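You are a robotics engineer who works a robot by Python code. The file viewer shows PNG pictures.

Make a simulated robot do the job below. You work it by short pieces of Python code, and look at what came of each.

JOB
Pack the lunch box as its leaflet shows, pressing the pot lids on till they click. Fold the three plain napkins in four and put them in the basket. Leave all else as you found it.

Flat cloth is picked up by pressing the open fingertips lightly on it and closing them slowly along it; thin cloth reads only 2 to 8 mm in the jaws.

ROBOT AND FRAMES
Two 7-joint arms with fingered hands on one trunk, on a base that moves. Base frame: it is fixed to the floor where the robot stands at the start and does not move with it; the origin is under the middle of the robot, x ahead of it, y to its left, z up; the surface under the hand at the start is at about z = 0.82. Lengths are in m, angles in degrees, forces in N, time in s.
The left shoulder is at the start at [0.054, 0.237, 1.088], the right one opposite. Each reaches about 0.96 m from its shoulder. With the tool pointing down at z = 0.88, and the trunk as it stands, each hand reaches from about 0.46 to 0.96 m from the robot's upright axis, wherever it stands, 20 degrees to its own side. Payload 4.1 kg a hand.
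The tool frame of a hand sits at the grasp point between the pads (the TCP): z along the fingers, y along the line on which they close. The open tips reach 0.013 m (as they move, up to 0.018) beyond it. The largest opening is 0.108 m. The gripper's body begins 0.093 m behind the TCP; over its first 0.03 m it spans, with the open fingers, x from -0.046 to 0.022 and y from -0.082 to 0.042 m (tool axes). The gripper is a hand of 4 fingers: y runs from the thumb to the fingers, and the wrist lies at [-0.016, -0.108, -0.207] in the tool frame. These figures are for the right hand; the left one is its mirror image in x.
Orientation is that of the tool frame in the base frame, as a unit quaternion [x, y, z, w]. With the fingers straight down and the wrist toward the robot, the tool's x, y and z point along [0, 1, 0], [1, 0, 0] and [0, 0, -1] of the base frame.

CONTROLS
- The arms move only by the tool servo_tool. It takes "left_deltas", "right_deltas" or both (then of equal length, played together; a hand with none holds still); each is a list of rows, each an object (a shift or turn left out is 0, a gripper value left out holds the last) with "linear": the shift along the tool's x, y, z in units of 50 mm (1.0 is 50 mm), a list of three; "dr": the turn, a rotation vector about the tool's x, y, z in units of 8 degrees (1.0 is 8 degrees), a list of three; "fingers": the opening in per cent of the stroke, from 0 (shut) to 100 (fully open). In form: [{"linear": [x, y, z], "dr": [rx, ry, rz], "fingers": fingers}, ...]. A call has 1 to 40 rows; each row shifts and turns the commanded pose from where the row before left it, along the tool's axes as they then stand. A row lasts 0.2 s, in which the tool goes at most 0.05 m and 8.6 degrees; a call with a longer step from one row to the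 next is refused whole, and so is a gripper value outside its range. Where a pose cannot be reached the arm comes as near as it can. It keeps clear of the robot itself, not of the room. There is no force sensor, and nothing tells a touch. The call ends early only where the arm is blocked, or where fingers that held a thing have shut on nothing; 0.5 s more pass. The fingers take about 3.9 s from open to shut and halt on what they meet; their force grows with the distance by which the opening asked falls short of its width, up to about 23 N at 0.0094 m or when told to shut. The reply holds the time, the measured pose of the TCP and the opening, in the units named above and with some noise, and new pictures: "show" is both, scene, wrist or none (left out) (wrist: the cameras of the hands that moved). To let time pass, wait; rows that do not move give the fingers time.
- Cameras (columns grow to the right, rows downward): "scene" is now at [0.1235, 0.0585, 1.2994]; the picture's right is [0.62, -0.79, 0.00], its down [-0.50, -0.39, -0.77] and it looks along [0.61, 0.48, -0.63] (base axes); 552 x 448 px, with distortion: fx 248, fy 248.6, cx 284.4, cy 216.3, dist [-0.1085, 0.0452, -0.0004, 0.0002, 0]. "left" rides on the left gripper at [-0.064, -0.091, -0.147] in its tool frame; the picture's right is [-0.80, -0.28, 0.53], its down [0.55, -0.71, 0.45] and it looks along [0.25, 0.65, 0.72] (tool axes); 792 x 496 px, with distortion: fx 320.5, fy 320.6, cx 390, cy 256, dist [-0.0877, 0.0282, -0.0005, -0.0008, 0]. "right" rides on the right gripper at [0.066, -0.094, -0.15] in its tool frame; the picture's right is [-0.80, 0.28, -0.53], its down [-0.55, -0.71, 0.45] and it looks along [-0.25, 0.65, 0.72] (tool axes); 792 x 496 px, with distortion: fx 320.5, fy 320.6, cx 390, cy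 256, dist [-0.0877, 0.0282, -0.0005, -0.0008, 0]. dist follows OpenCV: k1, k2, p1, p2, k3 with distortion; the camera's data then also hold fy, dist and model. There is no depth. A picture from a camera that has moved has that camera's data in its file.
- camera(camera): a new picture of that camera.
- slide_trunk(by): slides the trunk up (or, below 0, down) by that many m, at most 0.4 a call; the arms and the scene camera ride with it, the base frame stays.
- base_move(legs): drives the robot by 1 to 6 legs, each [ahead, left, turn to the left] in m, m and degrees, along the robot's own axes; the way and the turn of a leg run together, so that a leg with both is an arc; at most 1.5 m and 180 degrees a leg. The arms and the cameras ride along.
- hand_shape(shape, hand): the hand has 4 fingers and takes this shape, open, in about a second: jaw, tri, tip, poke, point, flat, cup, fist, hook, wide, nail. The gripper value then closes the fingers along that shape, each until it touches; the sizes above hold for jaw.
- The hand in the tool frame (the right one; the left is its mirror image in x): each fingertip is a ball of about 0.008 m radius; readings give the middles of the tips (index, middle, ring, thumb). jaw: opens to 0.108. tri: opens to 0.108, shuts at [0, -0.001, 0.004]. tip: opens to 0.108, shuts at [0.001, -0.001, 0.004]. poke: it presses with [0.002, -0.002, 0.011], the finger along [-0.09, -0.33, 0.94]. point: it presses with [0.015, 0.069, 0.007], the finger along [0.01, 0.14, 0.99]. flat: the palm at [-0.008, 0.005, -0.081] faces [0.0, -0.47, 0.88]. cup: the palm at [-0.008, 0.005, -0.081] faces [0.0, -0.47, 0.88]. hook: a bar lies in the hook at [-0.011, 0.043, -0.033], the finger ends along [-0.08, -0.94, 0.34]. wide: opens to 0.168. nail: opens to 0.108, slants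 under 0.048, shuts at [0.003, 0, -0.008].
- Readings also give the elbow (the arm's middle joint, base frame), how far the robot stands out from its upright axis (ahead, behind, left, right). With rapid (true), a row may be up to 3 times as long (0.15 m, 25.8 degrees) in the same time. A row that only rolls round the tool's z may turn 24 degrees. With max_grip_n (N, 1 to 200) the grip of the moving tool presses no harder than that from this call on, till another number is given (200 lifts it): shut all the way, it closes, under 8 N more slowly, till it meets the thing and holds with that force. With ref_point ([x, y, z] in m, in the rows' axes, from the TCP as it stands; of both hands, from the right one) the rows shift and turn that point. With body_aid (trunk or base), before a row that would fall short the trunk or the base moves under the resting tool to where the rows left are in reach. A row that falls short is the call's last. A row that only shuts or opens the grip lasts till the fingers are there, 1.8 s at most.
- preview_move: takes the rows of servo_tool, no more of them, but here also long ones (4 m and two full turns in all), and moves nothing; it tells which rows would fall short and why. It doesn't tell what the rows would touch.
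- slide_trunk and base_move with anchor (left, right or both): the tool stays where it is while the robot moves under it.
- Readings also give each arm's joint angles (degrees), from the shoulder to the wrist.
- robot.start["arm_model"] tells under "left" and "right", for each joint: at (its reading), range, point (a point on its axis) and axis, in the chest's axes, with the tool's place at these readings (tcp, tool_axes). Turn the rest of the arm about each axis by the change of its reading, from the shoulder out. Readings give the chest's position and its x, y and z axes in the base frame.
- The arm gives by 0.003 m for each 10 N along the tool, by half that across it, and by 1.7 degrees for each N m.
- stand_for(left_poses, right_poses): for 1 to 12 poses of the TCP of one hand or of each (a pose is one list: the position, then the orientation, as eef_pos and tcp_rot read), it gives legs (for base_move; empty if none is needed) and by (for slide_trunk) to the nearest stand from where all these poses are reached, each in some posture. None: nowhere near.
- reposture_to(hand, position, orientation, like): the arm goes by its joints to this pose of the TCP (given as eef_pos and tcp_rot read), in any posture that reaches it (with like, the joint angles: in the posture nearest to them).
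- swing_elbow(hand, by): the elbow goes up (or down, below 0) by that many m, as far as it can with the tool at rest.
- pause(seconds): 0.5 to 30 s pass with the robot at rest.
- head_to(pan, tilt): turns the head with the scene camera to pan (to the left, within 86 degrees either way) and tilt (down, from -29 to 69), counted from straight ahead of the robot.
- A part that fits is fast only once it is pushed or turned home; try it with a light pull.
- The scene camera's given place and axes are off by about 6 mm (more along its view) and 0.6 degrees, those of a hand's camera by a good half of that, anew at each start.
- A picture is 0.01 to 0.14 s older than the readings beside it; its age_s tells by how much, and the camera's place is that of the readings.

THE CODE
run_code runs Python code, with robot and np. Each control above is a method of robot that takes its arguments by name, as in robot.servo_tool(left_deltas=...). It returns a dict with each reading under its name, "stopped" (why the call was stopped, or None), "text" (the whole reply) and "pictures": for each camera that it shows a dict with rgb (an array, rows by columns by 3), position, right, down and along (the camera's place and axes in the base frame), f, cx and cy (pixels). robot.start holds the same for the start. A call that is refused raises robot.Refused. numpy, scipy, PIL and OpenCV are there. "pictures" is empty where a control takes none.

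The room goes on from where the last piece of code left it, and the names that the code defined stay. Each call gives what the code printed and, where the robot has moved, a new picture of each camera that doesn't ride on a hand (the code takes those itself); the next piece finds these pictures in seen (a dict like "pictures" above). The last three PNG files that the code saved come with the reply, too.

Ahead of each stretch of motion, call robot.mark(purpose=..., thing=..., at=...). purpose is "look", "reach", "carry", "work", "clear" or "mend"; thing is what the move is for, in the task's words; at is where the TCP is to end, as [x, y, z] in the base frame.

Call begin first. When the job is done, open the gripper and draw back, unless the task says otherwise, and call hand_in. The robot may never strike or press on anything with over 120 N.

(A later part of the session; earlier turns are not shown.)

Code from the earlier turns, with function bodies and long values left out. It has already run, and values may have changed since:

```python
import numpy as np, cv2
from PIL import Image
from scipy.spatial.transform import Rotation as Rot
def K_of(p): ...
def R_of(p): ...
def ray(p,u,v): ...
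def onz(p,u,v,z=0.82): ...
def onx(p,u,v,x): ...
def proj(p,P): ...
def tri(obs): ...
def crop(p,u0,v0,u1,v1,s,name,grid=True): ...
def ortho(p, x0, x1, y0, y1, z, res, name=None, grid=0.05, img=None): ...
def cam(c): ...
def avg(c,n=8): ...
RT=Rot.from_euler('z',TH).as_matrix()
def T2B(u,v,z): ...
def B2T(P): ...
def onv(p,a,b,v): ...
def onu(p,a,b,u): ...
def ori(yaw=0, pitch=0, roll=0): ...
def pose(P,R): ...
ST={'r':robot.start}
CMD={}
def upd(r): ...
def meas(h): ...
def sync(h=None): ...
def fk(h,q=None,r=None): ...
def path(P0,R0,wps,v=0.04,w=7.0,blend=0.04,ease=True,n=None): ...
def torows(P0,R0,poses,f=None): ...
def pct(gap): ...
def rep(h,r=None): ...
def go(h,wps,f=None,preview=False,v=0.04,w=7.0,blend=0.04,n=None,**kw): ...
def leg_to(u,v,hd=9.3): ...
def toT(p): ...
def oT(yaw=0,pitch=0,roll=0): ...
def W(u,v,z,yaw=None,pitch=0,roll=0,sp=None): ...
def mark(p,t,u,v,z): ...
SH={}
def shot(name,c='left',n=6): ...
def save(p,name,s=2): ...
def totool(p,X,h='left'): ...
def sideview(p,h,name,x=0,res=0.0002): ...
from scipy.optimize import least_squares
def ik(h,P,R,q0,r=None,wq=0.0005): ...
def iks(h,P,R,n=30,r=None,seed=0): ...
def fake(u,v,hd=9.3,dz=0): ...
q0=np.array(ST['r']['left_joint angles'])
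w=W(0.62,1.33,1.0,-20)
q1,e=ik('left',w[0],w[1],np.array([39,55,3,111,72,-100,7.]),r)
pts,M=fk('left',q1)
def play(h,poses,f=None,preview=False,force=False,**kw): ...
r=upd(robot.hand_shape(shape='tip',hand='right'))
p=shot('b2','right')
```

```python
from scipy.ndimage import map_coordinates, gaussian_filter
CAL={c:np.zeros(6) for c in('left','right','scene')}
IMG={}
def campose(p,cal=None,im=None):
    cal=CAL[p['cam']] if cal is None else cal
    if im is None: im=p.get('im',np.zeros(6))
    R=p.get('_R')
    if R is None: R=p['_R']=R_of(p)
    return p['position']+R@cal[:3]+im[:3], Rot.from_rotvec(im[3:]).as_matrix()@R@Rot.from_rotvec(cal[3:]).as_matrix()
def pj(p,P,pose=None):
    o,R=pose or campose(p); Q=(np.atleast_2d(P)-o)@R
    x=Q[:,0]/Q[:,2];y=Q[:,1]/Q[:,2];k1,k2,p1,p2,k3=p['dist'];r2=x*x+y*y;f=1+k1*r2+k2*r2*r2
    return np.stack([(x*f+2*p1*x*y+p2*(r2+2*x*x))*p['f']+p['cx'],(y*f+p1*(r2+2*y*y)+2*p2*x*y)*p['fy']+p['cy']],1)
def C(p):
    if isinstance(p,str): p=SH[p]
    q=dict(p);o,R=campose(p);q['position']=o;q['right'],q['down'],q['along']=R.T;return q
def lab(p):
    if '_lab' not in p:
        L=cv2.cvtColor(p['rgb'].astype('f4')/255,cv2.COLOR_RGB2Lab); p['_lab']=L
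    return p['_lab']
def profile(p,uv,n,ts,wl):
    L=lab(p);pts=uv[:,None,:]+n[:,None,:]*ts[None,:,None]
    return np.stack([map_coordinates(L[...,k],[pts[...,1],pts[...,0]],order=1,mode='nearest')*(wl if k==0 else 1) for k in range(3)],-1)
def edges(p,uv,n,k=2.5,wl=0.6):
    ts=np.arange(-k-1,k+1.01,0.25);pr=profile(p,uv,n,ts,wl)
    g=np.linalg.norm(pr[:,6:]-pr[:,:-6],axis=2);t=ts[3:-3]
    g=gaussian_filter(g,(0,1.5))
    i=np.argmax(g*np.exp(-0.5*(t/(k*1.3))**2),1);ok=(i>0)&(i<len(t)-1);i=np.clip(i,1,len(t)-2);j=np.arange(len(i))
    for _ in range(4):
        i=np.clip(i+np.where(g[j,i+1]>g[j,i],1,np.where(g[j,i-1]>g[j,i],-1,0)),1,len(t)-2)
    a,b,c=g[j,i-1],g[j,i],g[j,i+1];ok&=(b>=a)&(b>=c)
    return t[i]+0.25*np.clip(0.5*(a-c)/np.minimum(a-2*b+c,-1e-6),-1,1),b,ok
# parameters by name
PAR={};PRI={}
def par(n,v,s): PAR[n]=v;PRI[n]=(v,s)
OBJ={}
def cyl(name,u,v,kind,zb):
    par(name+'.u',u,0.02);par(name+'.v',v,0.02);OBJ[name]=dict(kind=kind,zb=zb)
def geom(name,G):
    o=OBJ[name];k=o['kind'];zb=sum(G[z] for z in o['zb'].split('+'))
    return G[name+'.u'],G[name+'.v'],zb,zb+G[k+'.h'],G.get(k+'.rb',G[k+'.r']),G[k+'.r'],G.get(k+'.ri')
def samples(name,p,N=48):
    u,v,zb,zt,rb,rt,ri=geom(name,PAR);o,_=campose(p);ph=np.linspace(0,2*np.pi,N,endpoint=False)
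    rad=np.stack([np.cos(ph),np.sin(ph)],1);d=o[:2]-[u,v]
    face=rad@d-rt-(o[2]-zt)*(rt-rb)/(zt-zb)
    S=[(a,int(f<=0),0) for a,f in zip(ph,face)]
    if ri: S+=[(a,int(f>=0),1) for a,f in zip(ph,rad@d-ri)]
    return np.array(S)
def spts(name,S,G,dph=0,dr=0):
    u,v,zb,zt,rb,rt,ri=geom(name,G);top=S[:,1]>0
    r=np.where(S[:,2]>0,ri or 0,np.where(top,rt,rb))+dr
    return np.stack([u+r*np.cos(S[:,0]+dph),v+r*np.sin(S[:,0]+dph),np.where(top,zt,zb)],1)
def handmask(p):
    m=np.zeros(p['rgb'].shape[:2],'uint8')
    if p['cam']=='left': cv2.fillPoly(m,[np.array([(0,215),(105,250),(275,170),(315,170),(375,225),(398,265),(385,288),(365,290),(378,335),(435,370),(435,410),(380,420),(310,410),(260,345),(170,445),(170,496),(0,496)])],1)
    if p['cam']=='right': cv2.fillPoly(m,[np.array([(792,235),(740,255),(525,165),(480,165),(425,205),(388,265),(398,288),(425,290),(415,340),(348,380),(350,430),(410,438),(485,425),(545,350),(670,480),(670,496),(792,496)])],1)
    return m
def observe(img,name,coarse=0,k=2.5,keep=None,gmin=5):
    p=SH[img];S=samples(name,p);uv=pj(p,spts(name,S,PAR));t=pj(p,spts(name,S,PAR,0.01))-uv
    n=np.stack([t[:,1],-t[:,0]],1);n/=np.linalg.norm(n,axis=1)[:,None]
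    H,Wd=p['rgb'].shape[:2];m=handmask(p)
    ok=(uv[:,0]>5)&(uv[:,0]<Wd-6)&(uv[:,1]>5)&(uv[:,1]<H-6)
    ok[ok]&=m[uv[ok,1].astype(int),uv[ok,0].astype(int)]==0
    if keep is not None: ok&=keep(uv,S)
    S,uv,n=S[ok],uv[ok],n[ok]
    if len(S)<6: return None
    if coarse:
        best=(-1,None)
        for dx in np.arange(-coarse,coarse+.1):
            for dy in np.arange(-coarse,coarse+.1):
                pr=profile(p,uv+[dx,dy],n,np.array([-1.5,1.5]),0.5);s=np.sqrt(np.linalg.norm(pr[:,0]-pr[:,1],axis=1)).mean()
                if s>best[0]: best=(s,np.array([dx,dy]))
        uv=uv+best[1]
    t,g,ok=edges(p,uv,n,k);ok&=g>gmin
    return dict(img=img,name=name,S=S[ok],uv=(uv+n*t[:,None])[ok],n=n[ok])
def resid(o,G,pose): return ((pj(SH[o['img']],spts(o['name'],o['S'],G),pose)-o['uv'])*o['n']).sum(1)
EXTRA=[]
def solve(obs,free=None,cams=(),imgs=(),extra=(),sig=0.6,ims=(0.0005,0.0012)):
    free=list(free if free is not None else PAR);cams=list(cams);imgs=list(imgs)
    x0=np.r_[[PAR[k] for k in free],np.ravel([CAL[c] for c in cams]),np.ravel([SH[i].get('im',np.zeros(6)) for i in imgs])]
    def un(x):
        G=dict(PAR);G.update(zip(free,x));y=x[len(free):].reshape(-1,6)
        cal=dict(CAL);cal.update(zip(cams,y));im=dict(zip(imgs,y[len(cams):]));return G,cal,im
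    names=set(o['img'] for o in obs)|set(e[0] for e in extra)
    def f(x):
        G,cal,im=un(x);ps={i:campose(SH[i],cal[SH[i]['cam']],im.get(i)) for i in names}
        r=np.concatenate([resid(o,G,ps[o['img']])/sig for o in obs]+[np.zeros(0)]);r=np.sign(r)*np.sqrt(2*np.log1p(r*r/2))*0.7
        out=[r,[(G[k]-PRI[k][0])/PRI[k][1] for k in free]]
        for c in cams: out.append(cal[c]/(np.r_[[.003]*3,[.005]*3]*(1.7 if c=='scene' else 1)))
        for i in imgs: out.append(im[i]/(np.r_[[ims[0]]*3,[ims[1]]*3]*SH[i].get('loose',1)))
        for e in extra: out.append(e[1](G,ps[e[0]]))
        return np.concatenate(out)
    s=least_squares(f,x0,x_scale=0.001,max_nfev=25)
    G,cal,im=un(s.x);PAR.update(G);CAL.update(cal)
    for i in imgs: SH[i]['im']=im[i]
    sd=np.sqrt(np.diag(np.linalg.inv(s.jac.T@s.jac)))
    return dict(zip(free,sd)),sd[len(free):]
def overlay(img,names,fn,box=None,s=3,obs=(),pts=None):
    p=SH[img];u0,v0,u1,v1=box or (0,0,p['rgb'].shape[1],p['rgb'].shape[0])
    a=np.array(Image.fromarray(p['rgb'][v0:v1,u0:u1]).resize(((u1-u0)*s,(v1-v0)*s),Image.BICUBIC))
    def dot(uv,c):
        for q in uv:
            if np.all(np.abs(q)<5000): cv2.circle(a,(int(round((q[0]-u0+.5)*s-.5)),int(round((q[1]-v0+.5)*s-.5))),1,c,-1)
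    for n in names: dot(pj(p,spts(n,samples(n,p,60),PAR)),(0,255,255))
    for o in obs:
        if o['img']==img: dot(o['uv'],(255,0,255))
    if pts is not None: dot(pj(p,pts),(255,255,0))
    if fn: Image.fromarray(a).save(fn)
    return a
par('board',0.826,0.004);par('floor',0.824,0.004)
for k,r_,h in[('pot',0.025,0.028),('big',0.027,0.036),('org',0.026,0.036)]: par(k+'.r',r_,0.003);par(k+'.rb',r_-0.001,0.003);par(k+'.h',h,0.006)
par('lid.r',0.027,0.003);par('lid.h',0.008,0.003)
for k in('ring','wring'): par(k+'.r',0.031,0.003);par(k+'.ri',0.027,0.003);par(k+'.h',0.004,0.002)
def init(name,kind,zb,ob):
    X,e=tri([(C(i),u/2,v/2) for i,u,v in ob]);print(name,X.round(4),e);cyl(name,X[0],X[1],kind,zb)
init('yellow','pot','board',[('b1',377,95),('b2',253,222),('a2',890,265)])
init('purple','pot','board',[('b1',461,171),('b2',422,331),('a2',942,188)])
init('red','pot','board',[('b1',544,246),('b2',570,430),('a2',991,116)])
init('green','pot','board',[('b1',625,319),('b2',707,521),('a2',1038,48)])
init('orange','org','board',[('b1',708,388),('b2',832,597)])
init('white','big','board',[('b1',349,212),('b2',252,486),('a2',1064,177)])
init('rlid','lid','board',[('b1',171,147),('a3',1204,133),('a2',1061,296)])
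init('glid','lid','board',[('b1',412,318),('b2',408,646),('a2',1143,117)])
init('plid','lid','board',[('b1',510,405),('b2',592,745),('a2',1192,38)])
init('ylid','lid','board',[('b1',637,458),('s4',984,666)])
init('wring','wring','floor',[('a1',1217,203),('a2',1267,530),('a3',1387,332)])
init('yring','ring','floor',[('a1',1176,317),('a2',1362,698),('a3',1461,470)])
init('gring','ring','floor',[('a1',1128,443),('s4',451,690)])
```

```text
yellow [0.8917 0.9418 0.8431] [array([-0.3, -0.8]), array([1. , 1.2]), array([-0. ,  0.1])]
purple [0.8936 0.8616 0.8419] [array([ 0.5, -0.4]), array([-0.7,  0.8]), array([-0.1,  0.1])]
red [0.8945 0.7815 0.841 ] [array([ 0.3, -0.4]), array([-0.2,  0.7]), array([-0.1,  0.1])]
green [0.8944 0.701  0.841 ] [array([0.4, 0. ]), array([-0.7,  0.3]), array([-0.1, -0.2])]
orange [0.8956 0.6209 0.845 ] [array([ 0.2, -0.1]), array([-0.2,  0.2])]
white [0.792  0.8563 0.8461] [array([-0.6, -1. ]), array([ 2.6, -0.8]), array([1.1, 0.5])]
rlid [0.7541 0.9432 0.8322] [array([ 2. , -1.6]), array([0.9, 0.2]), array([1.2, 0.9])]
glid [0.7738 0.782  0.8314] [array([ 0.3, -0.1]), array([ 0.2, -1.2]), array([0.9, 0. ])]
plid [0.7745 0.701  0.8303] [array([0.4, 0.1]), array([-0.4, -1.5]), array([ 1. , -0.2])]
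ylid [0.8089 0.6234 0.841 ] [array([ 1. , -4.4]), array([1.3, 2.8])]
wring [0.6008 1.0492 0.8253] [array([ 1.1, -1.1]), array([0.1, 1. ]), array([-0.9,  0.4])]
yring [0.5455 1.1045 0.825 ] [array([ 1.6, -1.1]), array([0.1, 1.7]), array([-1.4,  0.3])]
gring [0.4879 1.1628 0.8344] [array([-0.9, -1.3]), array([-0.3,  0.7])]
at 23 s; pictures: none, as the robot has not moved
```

```python
PAR['ylid.u']=0.811;PAR['ylid.v']=0.621;PAR['gring.u']=0.490;PAR['gring.v']=1.160
VIS={'b1':['yellow','purple','red','green','orange','white','rlid','glid','plid','ylid'],
'b2':['yellow','purple','red','green','white','glid','plid'],
'a2':['yellow','purple','red','green','white','rlid','glid','plid','wring','yring','gring'],
'a3':['yellow','purple','rlid','wring','yring','gring'],'a1':['wring','yring','gring'],
's4':['yellow','purple','red','green','orange','white','rlid','glid','plid','ylid']}
for i in('a1','a2'): SH[i]['loose']=3
def fitall(VIS,its=((3,3),(0,2),(0,1.5)),cams=('left','right','scene'),extra=(),free=None):
    for co,k in its:
        obs=[observe(i,n,co,k) for i in VIS for n in VIS[i]];obs=[o for o in obs if o]
        sd,sdc=solve(obs,free,cams,list(VIS),extra)
    return obs,sd,sdc
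obs,sd,sdc=fitall(VIS)
def show(sd=None):
    print({k:round(float(v),4) for k,v in PAR.items()})
    for c in CAL: print(c,(CAL[c][:3]*1000).round(1),np.degrees(CAL[c][3:]).round(2))
show()
for i in VIS: print(i,(SH[i]['im'][:3]*1000).round(1),np.degrees(SH[i]['im'][3:]).round(2),np.median(np.abs(np.concatenate([resid(o,PAR,None) for o in obs if o['img']==i]))).round(2))
overlay('b2',VIS['b2'],'r.png',(60,60,440,420),4,obs);overlay('a2',VIS['a2'],'l.png',(400,0,792,496),3,obs)
```

```text
{'board': 0.8255, 'floor': 0.8294, 'pot.r': 0.0271, 'pot.rb': 0.0263, 'pot.h': 0.0261, 'big.r': 0.0273, 'big.rb': 0.0269, 'big.h': 0.0335, 'org.r': 0.0268, 'org.rb': 0.0261, 'org.h': 0.0348, 'lid.r': 0.0265, 'lid.h': 0.0087, 'ring.r': 0.032, 'ring.ri': 0.0282, 'ring.h': 0.0006, 'wring.r': 0.0321, 'wring.ri': 0.0282, 'wring.h': 0.0005, 'yellow.u': 0.8965, 'yellow.v': 0.9399, 'purple.u': 0.8959, 'purple.v': 0.8602, 'red.u': 0.8956, 'red.v': 0.7804, 'green.u': 0.8954, 'green.v': 0.7008, 'orange.u': 0.8954, 'orange.v': 0.6205, 'white.u': 0.7947, 'white.v': 0.8538, 'rlid.u': 0.7567, 'rlid.v': 0.9407, 'glid.u': 0.7761, 'glid.v': 0.781, 'plid.u': 0.7758, 'plid.v': 0.7011, 'ylid.u': 0.8104, 'ylid.v': 0.6203, 'wring.u': 0.5991, 'wring.v': 1.0502, 'yring.u': 0.5442, 'yring.v': 1.1056, 'gring.u': 0.4893, 'gring.v': 1.1609}
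left [ 0.3  0.3 -6.4] [-0.33 -0.12 -0.03]
right [-1.6  0.6  5.6] [-0.01  0.04  0.33]
scene [1.9 4.9 1.9] [-0.18  0.37  0.65]
b1 [0.  0.2 0.5] [ 0.02 -0.03 -0.  ] 0.15
b2 [ 0.  -0.2 -0.7] [-0.01  0.03 -0.01] 0.14
a2 [-0.   0.5  0.4] [-0.02  0.05  0.04] 0.12
a3 [-0.2  0.1  0. ] [0.   0.   0.02] 0.11
a1 [ 0.9 -1.   0.5] [ 0.13  0.05 -0.1 ] 0.09
s4 [ 0.  -0.  -0.1] [ 0.01  0.01 -0.01] 0.13
at 23 s; pictures: r.png, l.png
```

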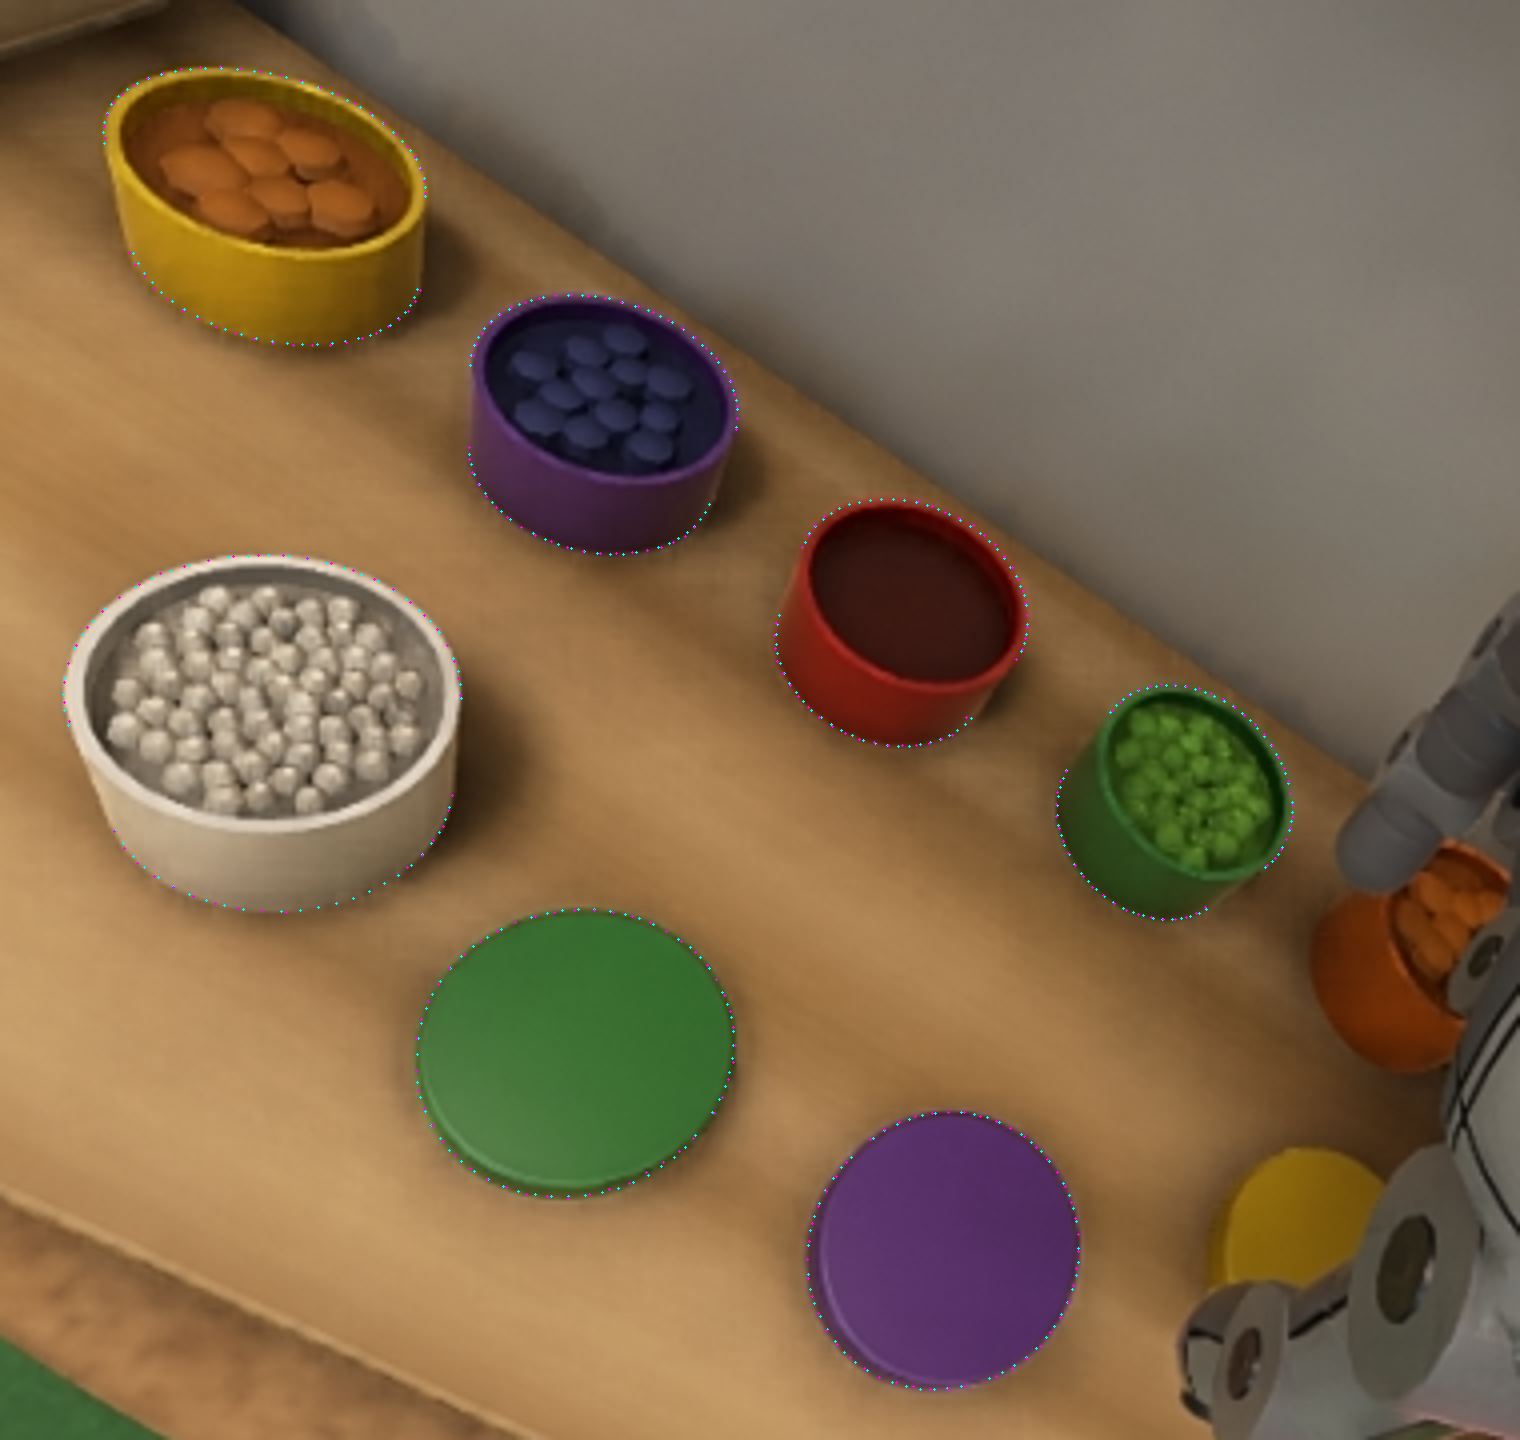

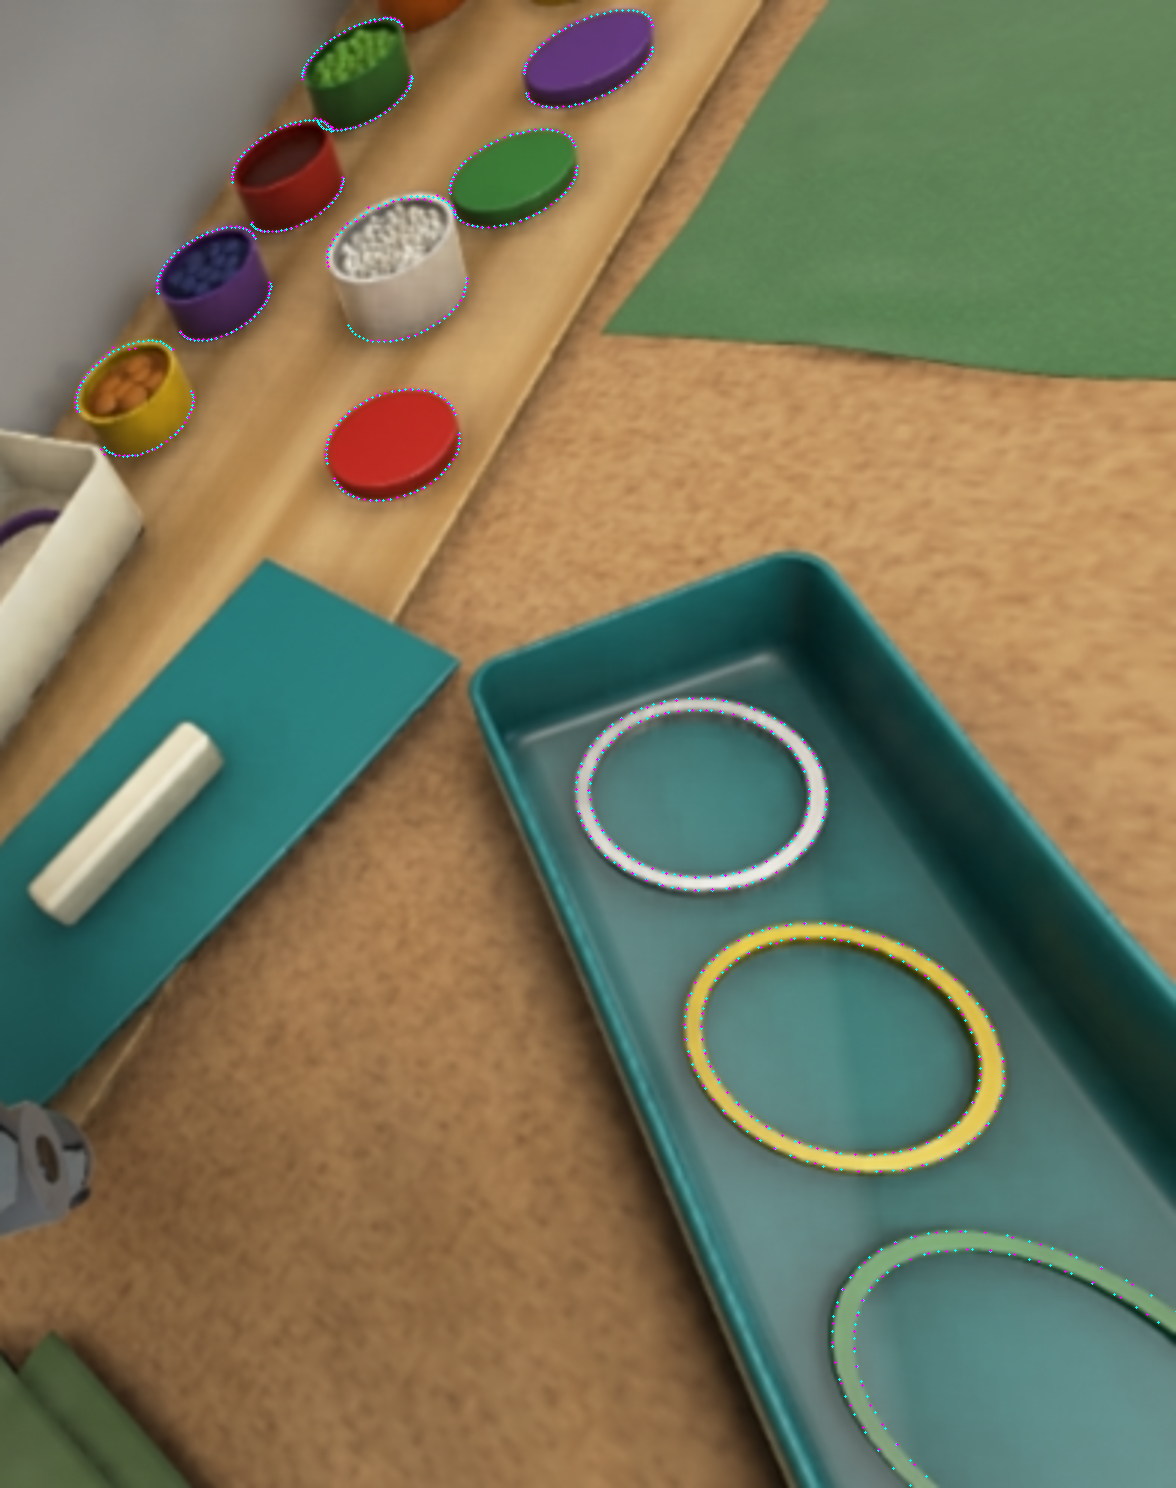

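```python
def tipsW(p,h=None):
    h=h or p['cam'];return p[h+'_P']+p[h+'_tips']@p[h+'_R'].T
for i in('a1','a3','b1','b2'): print(i,pj(SH[i],tipsW(SH[i])).round(1).tolist())
a=overlay('b2',[],None,(340,230,460,440),6,pts=tipsW(SH['b2']));b=overlay('a3',[],None,(330,230,450,440),6,pts=tipsW(SH['a3']))
Image.fromarray(np.hstack([a,b])).save('c.png')
print('board back',[onz(C('b2'),u,v,0.8255).round(4) for u,v in[(160,121),(260,169),(395,252)]],onz(C('b1'),382,200,0.8255))
print('wall',[onz(C('b1'),u,v,0.82).round(4) for u,v in[(398,217),(390,210)]],onz(C('a3'),365,202,.82),onz(C('a2'),216,446,.82))
print('board corner',tri([(C('b1'),298,297),(C('s4'),524,379)]),'napkin corner',tri([(C('b1'),100.5,145),(C('a2'),601,110.5),(C('a3'),685,30.5)]))
crop(SH['a3'],340,40,640,290,5,'d.png')
crop(SH['a1'],470,15,700,290,5,'e.png')
```

```text
a1 [[376.8, 271.7], [320.1, 306.4], [282.1, 322.0], [411.1, 389.1]]
a3 [[377.2, 269.7], [320.6, 303.4], [282.5, 318.9], [411.4, 386.8]]
b1 [[402.7, 242.2], [424.7, 255.5], [446.8, 266.1], [366.0, 438.1]]
b2 [[406.4, 267.5], [465.9, 301.8], [509.8, 318.4], [372.6, 395.4]]
board back [array([0.918 , 0.9279, 0.8255]), array([0.939 , 0.8308, 0.8255]), array([0.9503, 0.6568, 0.8255])] [0.9511115  0.58308892 0.8255    ]
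wall [array([0.9531, 0.5436, 0.82  ]), array([0.9525, 0.5617, 0.82  ])] [0.9596494  1.26797107 0.82      ] [0.95104911 1.54071324 0.82      ]
board corner (array([0.72024898, 0.58202732, 0.82007449]), [array([ 0.1, -0.8]), array([0.5, 0.6])]) napkin corner (array([0.70476794, 0.85972323, 0.81667246]), [array([-0.5,  0.4]), array([-0.1, -0.1]), array([-0.5, -0.1])])
at 23 s; pictures: c.png, d.png, e.png
```

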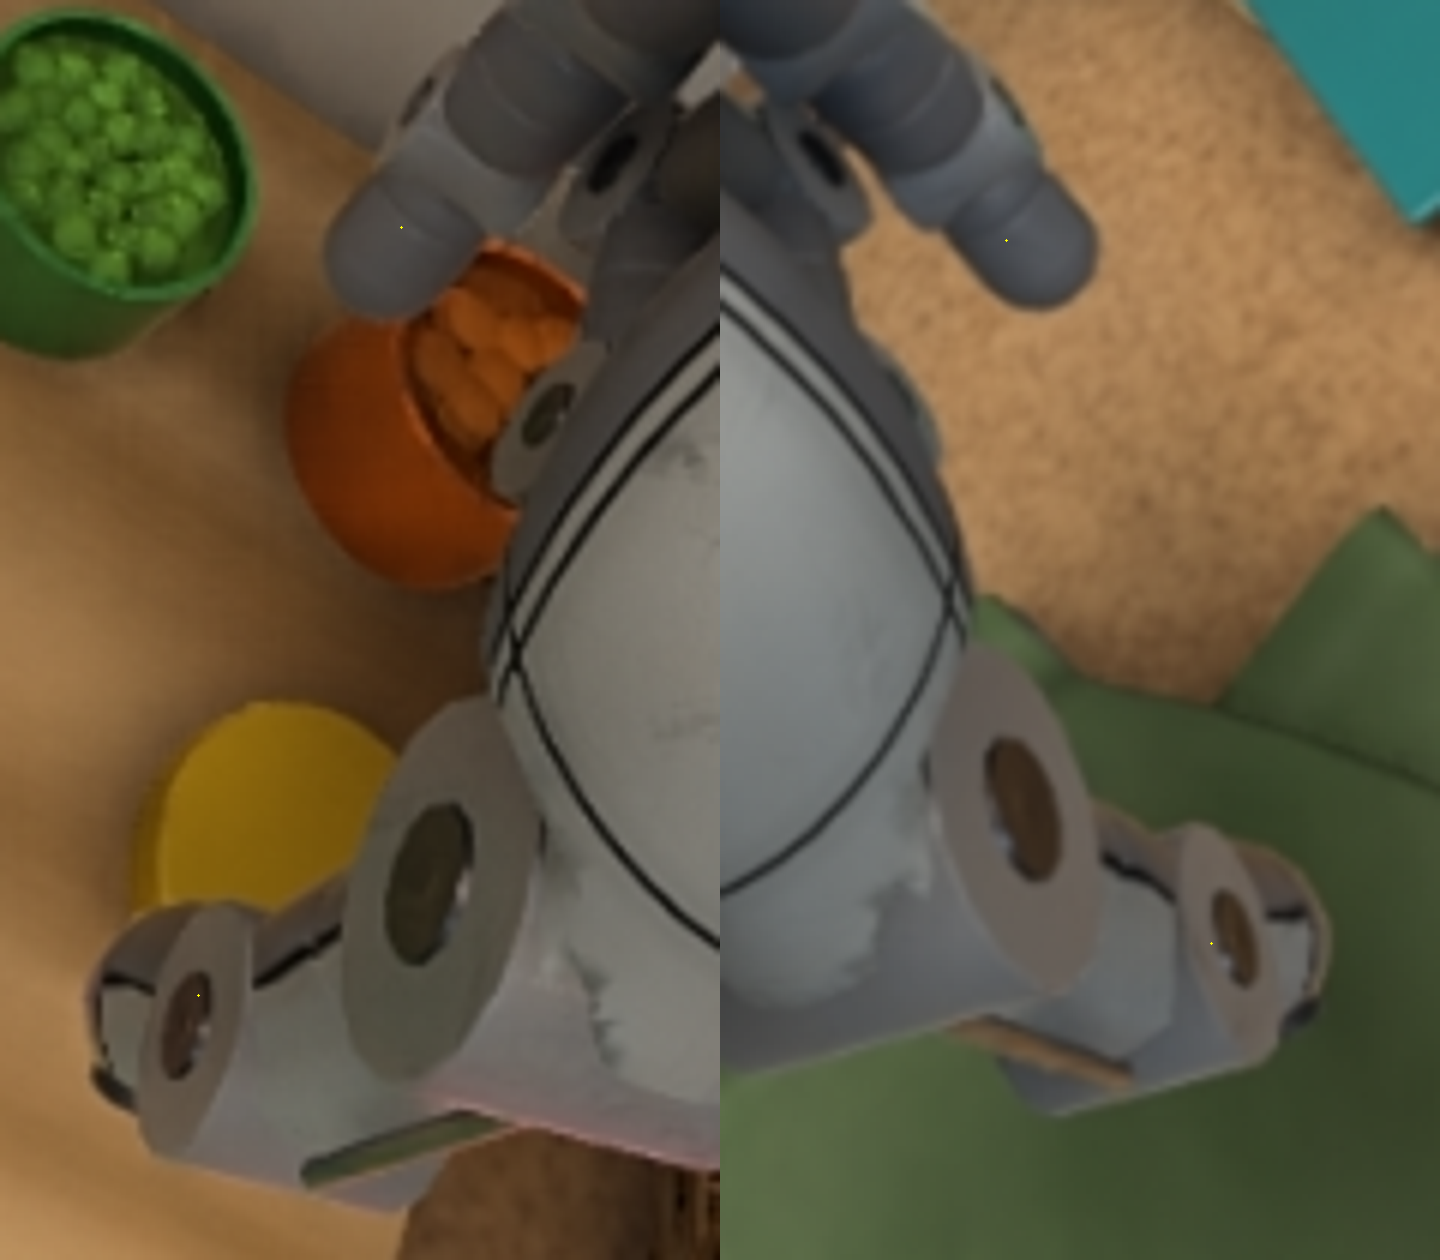

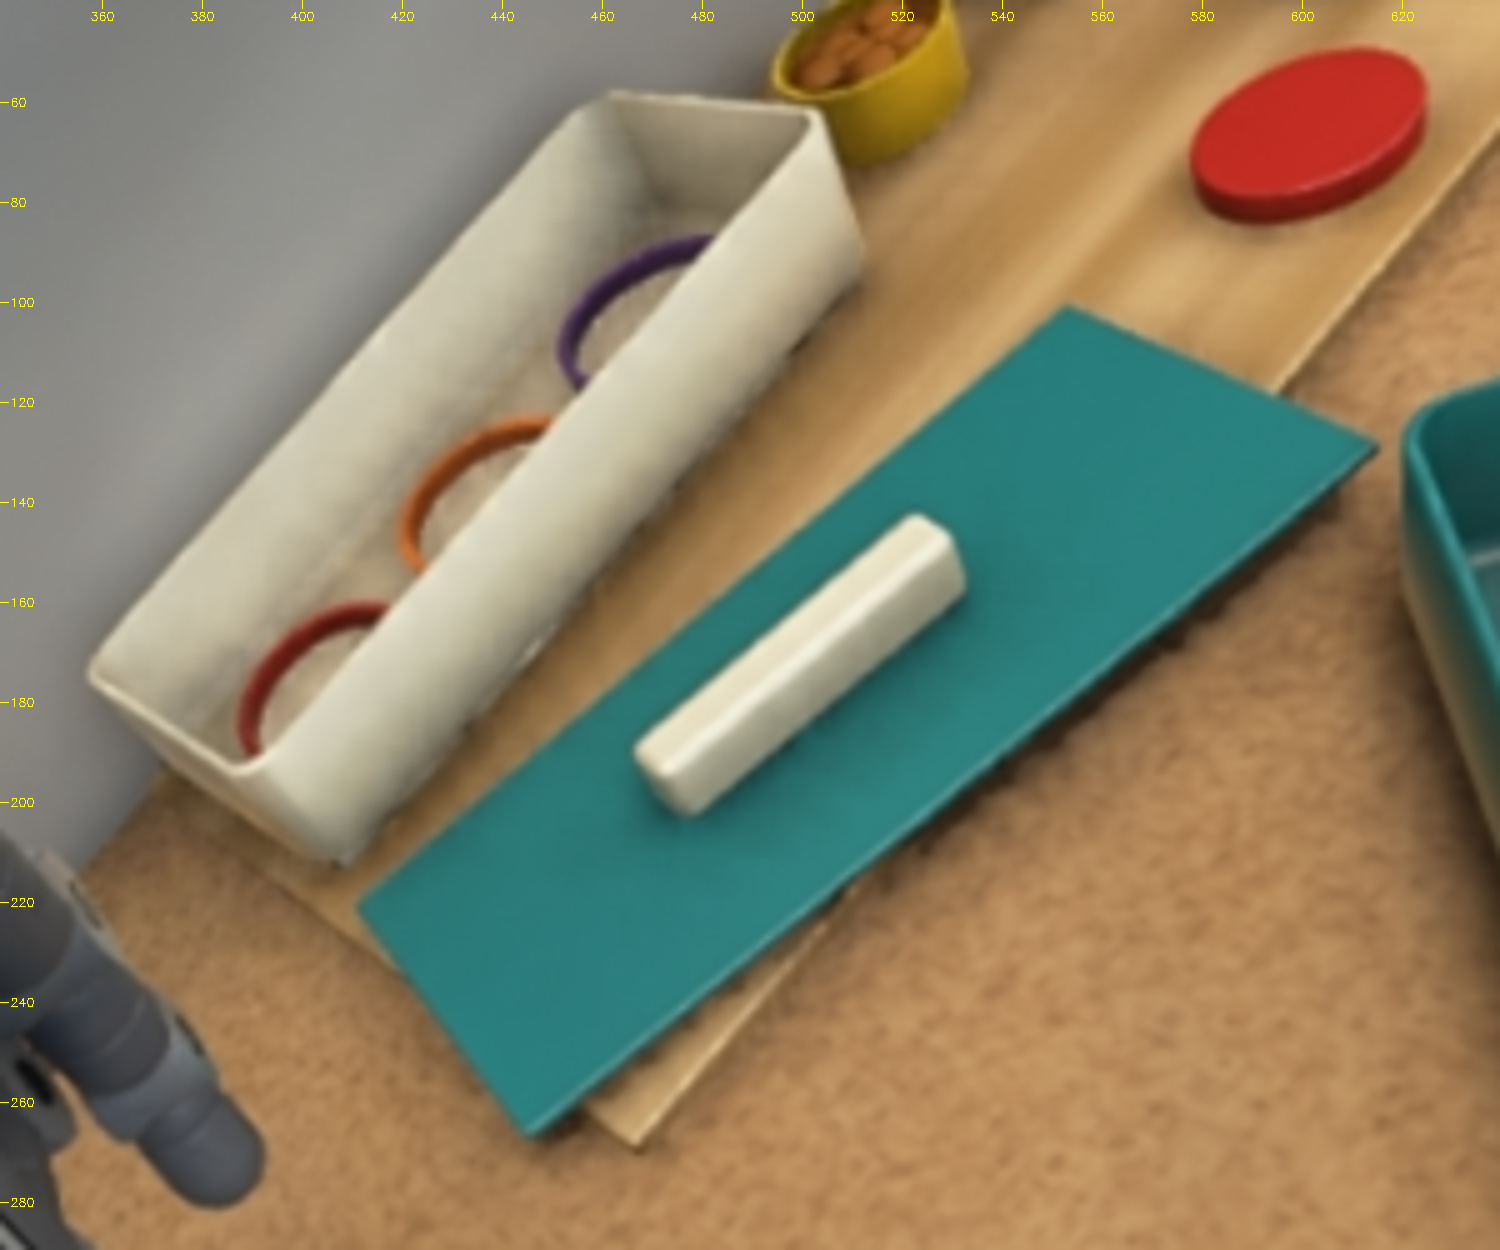

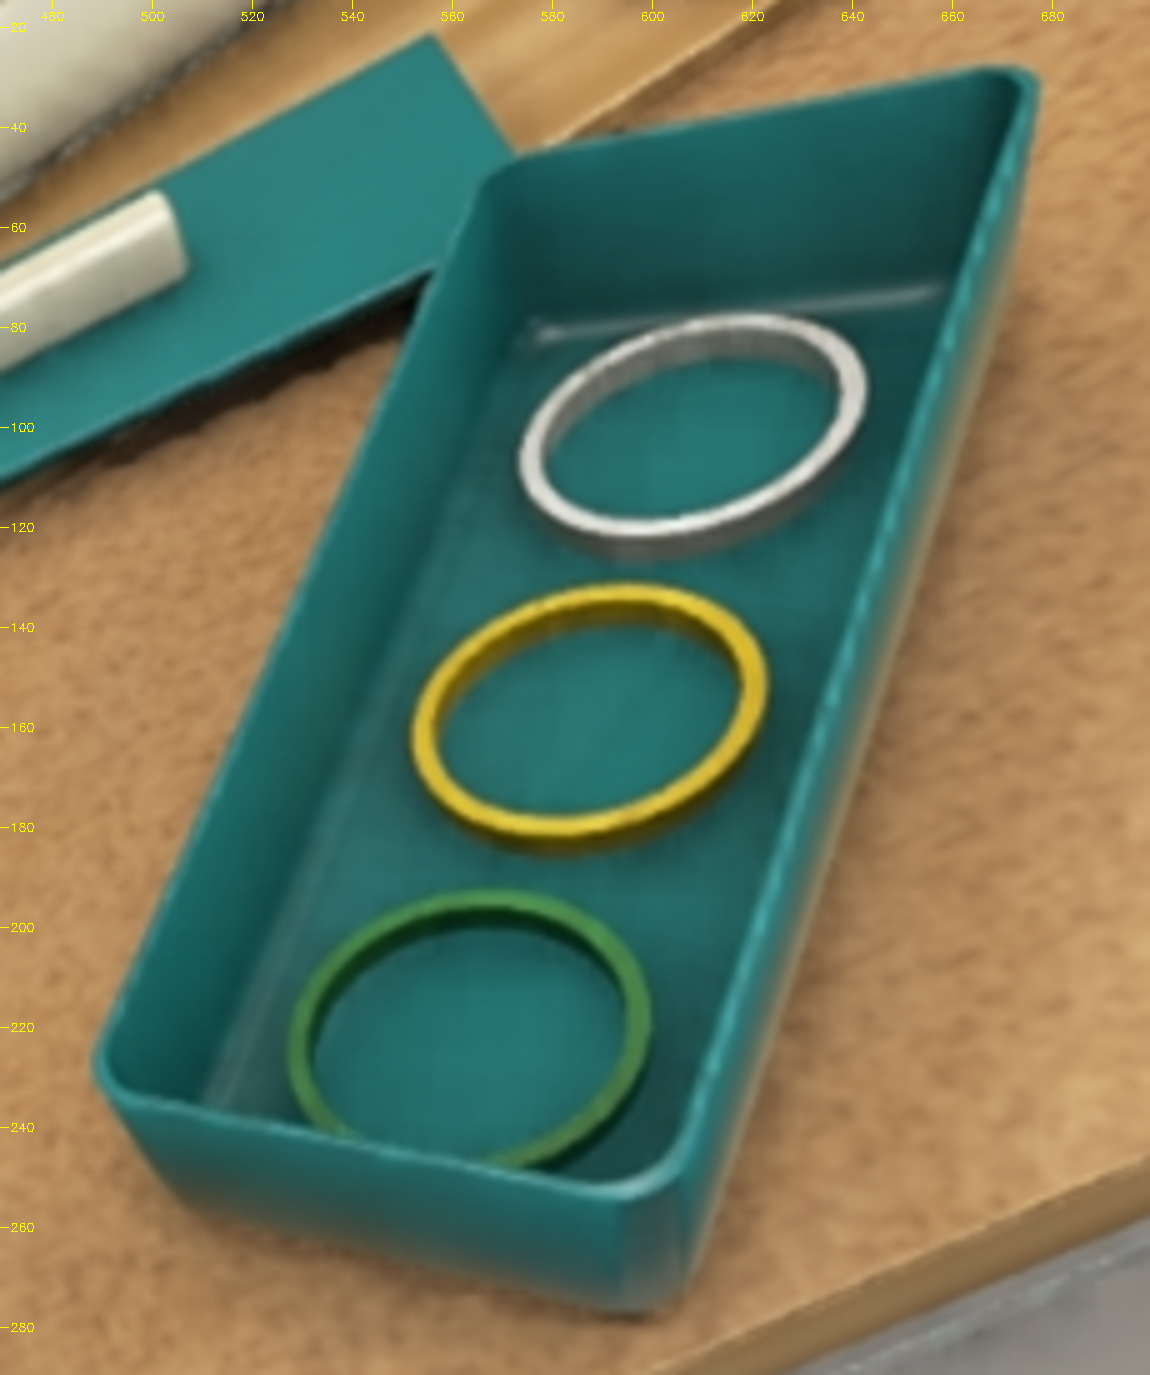

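```python
_samples,_spts=samples,spts
def rect(name,u,v,yaw,L,Wd,z,cr=0.012):
    for k,x,s in(('u',u,.02),('v',v,.02),('a',np.radians(yaw),.1),('L',L,.01),('W',Wd,.01),('z',z,.01)): par(name+'.'+k,x,s)
    OBJ[name]=dict(kind='rect',cr=cr,all=False)
def spts(name,S,G,dph=0,dr=0):
    if OBJ[name]['kind']!='rect': return _spts(name,S,G,dph,dr)
    g=lambda k,d=None:G.get(name+'.'+k,G.get(OBJ[name].get('like','')+'.'+k,d))
    side=S[:,0];t=S[:,1]+dph
    a=np.where(side==0,t*g('L'),np.where(side==2,-t*g('L'),np.where(side==1,g('L'),-g('L'))))
    b=np.where(side==0,-g('W'),np.where(side==2,g('W'),np.where(side==1,t*g('W'),-t*g('W'))))
    c,s=np.cos(g('a')),np.sin(g('a'))
    return np.stack([g('u')+c*a-s*b,g('v')+s*a+c*b,g('z')+a*g('ta',0)+b*g('tb',0)],1)
def samples(name,p,N=48):
    if OBJ[name]['kind']!='rect': return _samples(name,p,N)
    g=lambda k:PAR.get(name+'.'+k,PAR.get(OBJ[name].get('like','')+'.'+k))
    o,_=campose(p);S=[];cr=OBJ[name]['cr']
    for side in range(4):
        h=g('L') if side%2==0 else g('W');an=g('a')+(side-1)*np.pi/2
        mid=spts(name,np.array([[side,0.]]),PAR)[0]
        if OBJ[name]['all'] or (o[:2]-mid[:2])@[np.cos(an),np.sin(an)]<0:
            S+=[(side,t) for t in np.linspace(-1+cr/h,1-cr/h,24 if side%2==0 else 12)]
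    return np.array(S)
def tc(ob): 
    X,e=tri([(C(i),u,v) for i,u,v in ob]);print(X.round(4),e);return X
print('box');tc([('a1',679,28),('a2',668,179),('a3',751,78)]);tc([('a1',568,47),('a2',555,223),('a3',619,122)])
print('tray');tc([('a2',391,141),('a3',460,57.5)]);tc([('a2',432,148),('a3',503.5,61)]);tc([('a1',380,56),('a3',356.5,174)]);tc([('a1',391,77),('a3',388,194.5)])
print('cover');tc([('a1',556,21),('a2',488.5,186.5),('a3',552.5,100.5)]);tc([('a2',552.5,219.5),('a3',615,129)]);tc([('a1',404,103),('a3',410.5,221)]);tc([('a1',406,142),('a3',445,267)])
print('handle');tc([('a1',501,53),('a2',463,241),('a3',523,142.5)]);tc([('a1',443,85),('a2',410,297),('a3',466.5,190)])
```

```text
box
[0.5982 0.9807 0.8637] [array([ 1.2, -1.4]), array([-0.2,  0.9]), array([-0.7,  0.6])]
[0.6657 1.0511 0.8659] [array([-0. , -0.1]), array([-0.2, -0.2]), array([0.3, 0.2])]
tray
[0.9456 0.9968 0.8764] [array([-0.1, -0.1]), array([0.1, 0.1])]
[0.8523 1.0018 0.8811] [array([0.4, 0.1]), array([-0.4, -0.2])]
[0.9514 1.246  0.8742] [array([ 0. , -0.2]), array([-0. ,  0.2])]
[0.8647 1.2451 0.8686] [array([ 0.1, -0.2]), array([-0. ,  0.3])]
cover
[0.7776 1.0103 0.8334] [array([-0.4,  0.4]), array([-0.3, -0.7]), array([0.5, 0.2])]
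[0.6842 1.0295 0.8293] [array([0.2, 0. ]), array([-0.2, -0. ])]
[0.8363 1.2503 0.8303] [array([-0.4,  0.8]), array([ 0.2, -0.9])]
[0.7407 1.2727 0.8278] [array([-0.2,  0.3]), array([ 0.1, -0.4])]
handle
[0.7511 1.0988 0.856 ] [array([0.1, 0. ]), array([-0.8, -0. ]), array([0.7, 0.1])]
[0.7723 1.1835 0.8537] [array([ 0.1, -0.2]), array([-0.5, -0. ]), array([0.3, 0.3])]
at 23 s; pictures: none, as the robot has not moved
```

```python
rect('box',0.5442,1.1056,-45.2,0.124,0.049,0.866)
rect('tray',0.903,1.123,88.3,0.124,0.048,0.876)
rect('cover',0.760,1.141,76.8,0.124,0.049,0.831,cr=0.004);OBJ['cover']['all']=True
V2={'a1':['box','cover'],'a2':['box','tray','cover'],'a3':['box','tray','cover'],'s4':['box','tray','cover']}
fr=[k for k in PAR if k.split('.')[0] in('box','tray','cover')]
for co,k in((0,4),(0,2.5),(0,1.5)):
    ob2=[o for o in[observe(i,n,co,k) for i in V2 for n in V2[i]] if o];sd,_=solve(ob2,fr)
print({k:(round(float(np.degrees(PAR[k]) if k.endswith('.a') else PAR[k]),4),round(float(sd[k]),4)) for k in fr})
OBJ['box']['all']=OBJ['tray']['all']=True
overlay('a3',V2['a3'],'r.png',(340,40,792,420),3,ob2);overlay('a1',['box','cover','tray'],'l.png',(370,0,700,290),4,ob2);overlay('s4',V2['s4'],'c.png',(190,225,365,380),7,ob2)
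OBJ['box']['all']=OBJ['tray']['all']=False
```

```text
{'box.u': (0.5438, 0.0003), 'box.v': (1.1059, 0.0002), 'box.a': (-45.1696, 0.0023), 'box.L': (0.1249, 0.0004), 'box.W': (0.0498, 0.0003), 'box.z': (0.8673, 0.0005), 'tray.u': (0.8984, 0.0092), 'tray.v': (1.1256, 0.0006), 'tray.a': (89.7526, 0.0055), 'tray.L': (0.1253, 0.0015), 'tray.W': (0.0469, 0.009), 'tray.z': (0.88, 0.0016), 'cover.u': (0.7576, 0.0003), 'cover.v': (1.1416, 0.0002), 'cover.a': (77.325, 0.0018), 'cover.L': (0.1249, 0.0002), 'cover.W': (0.0503, 0.0001), 'cover.z': (0.8327, 0.0004)}
at 23 s; pictures: r.png, l.png, c.png
```

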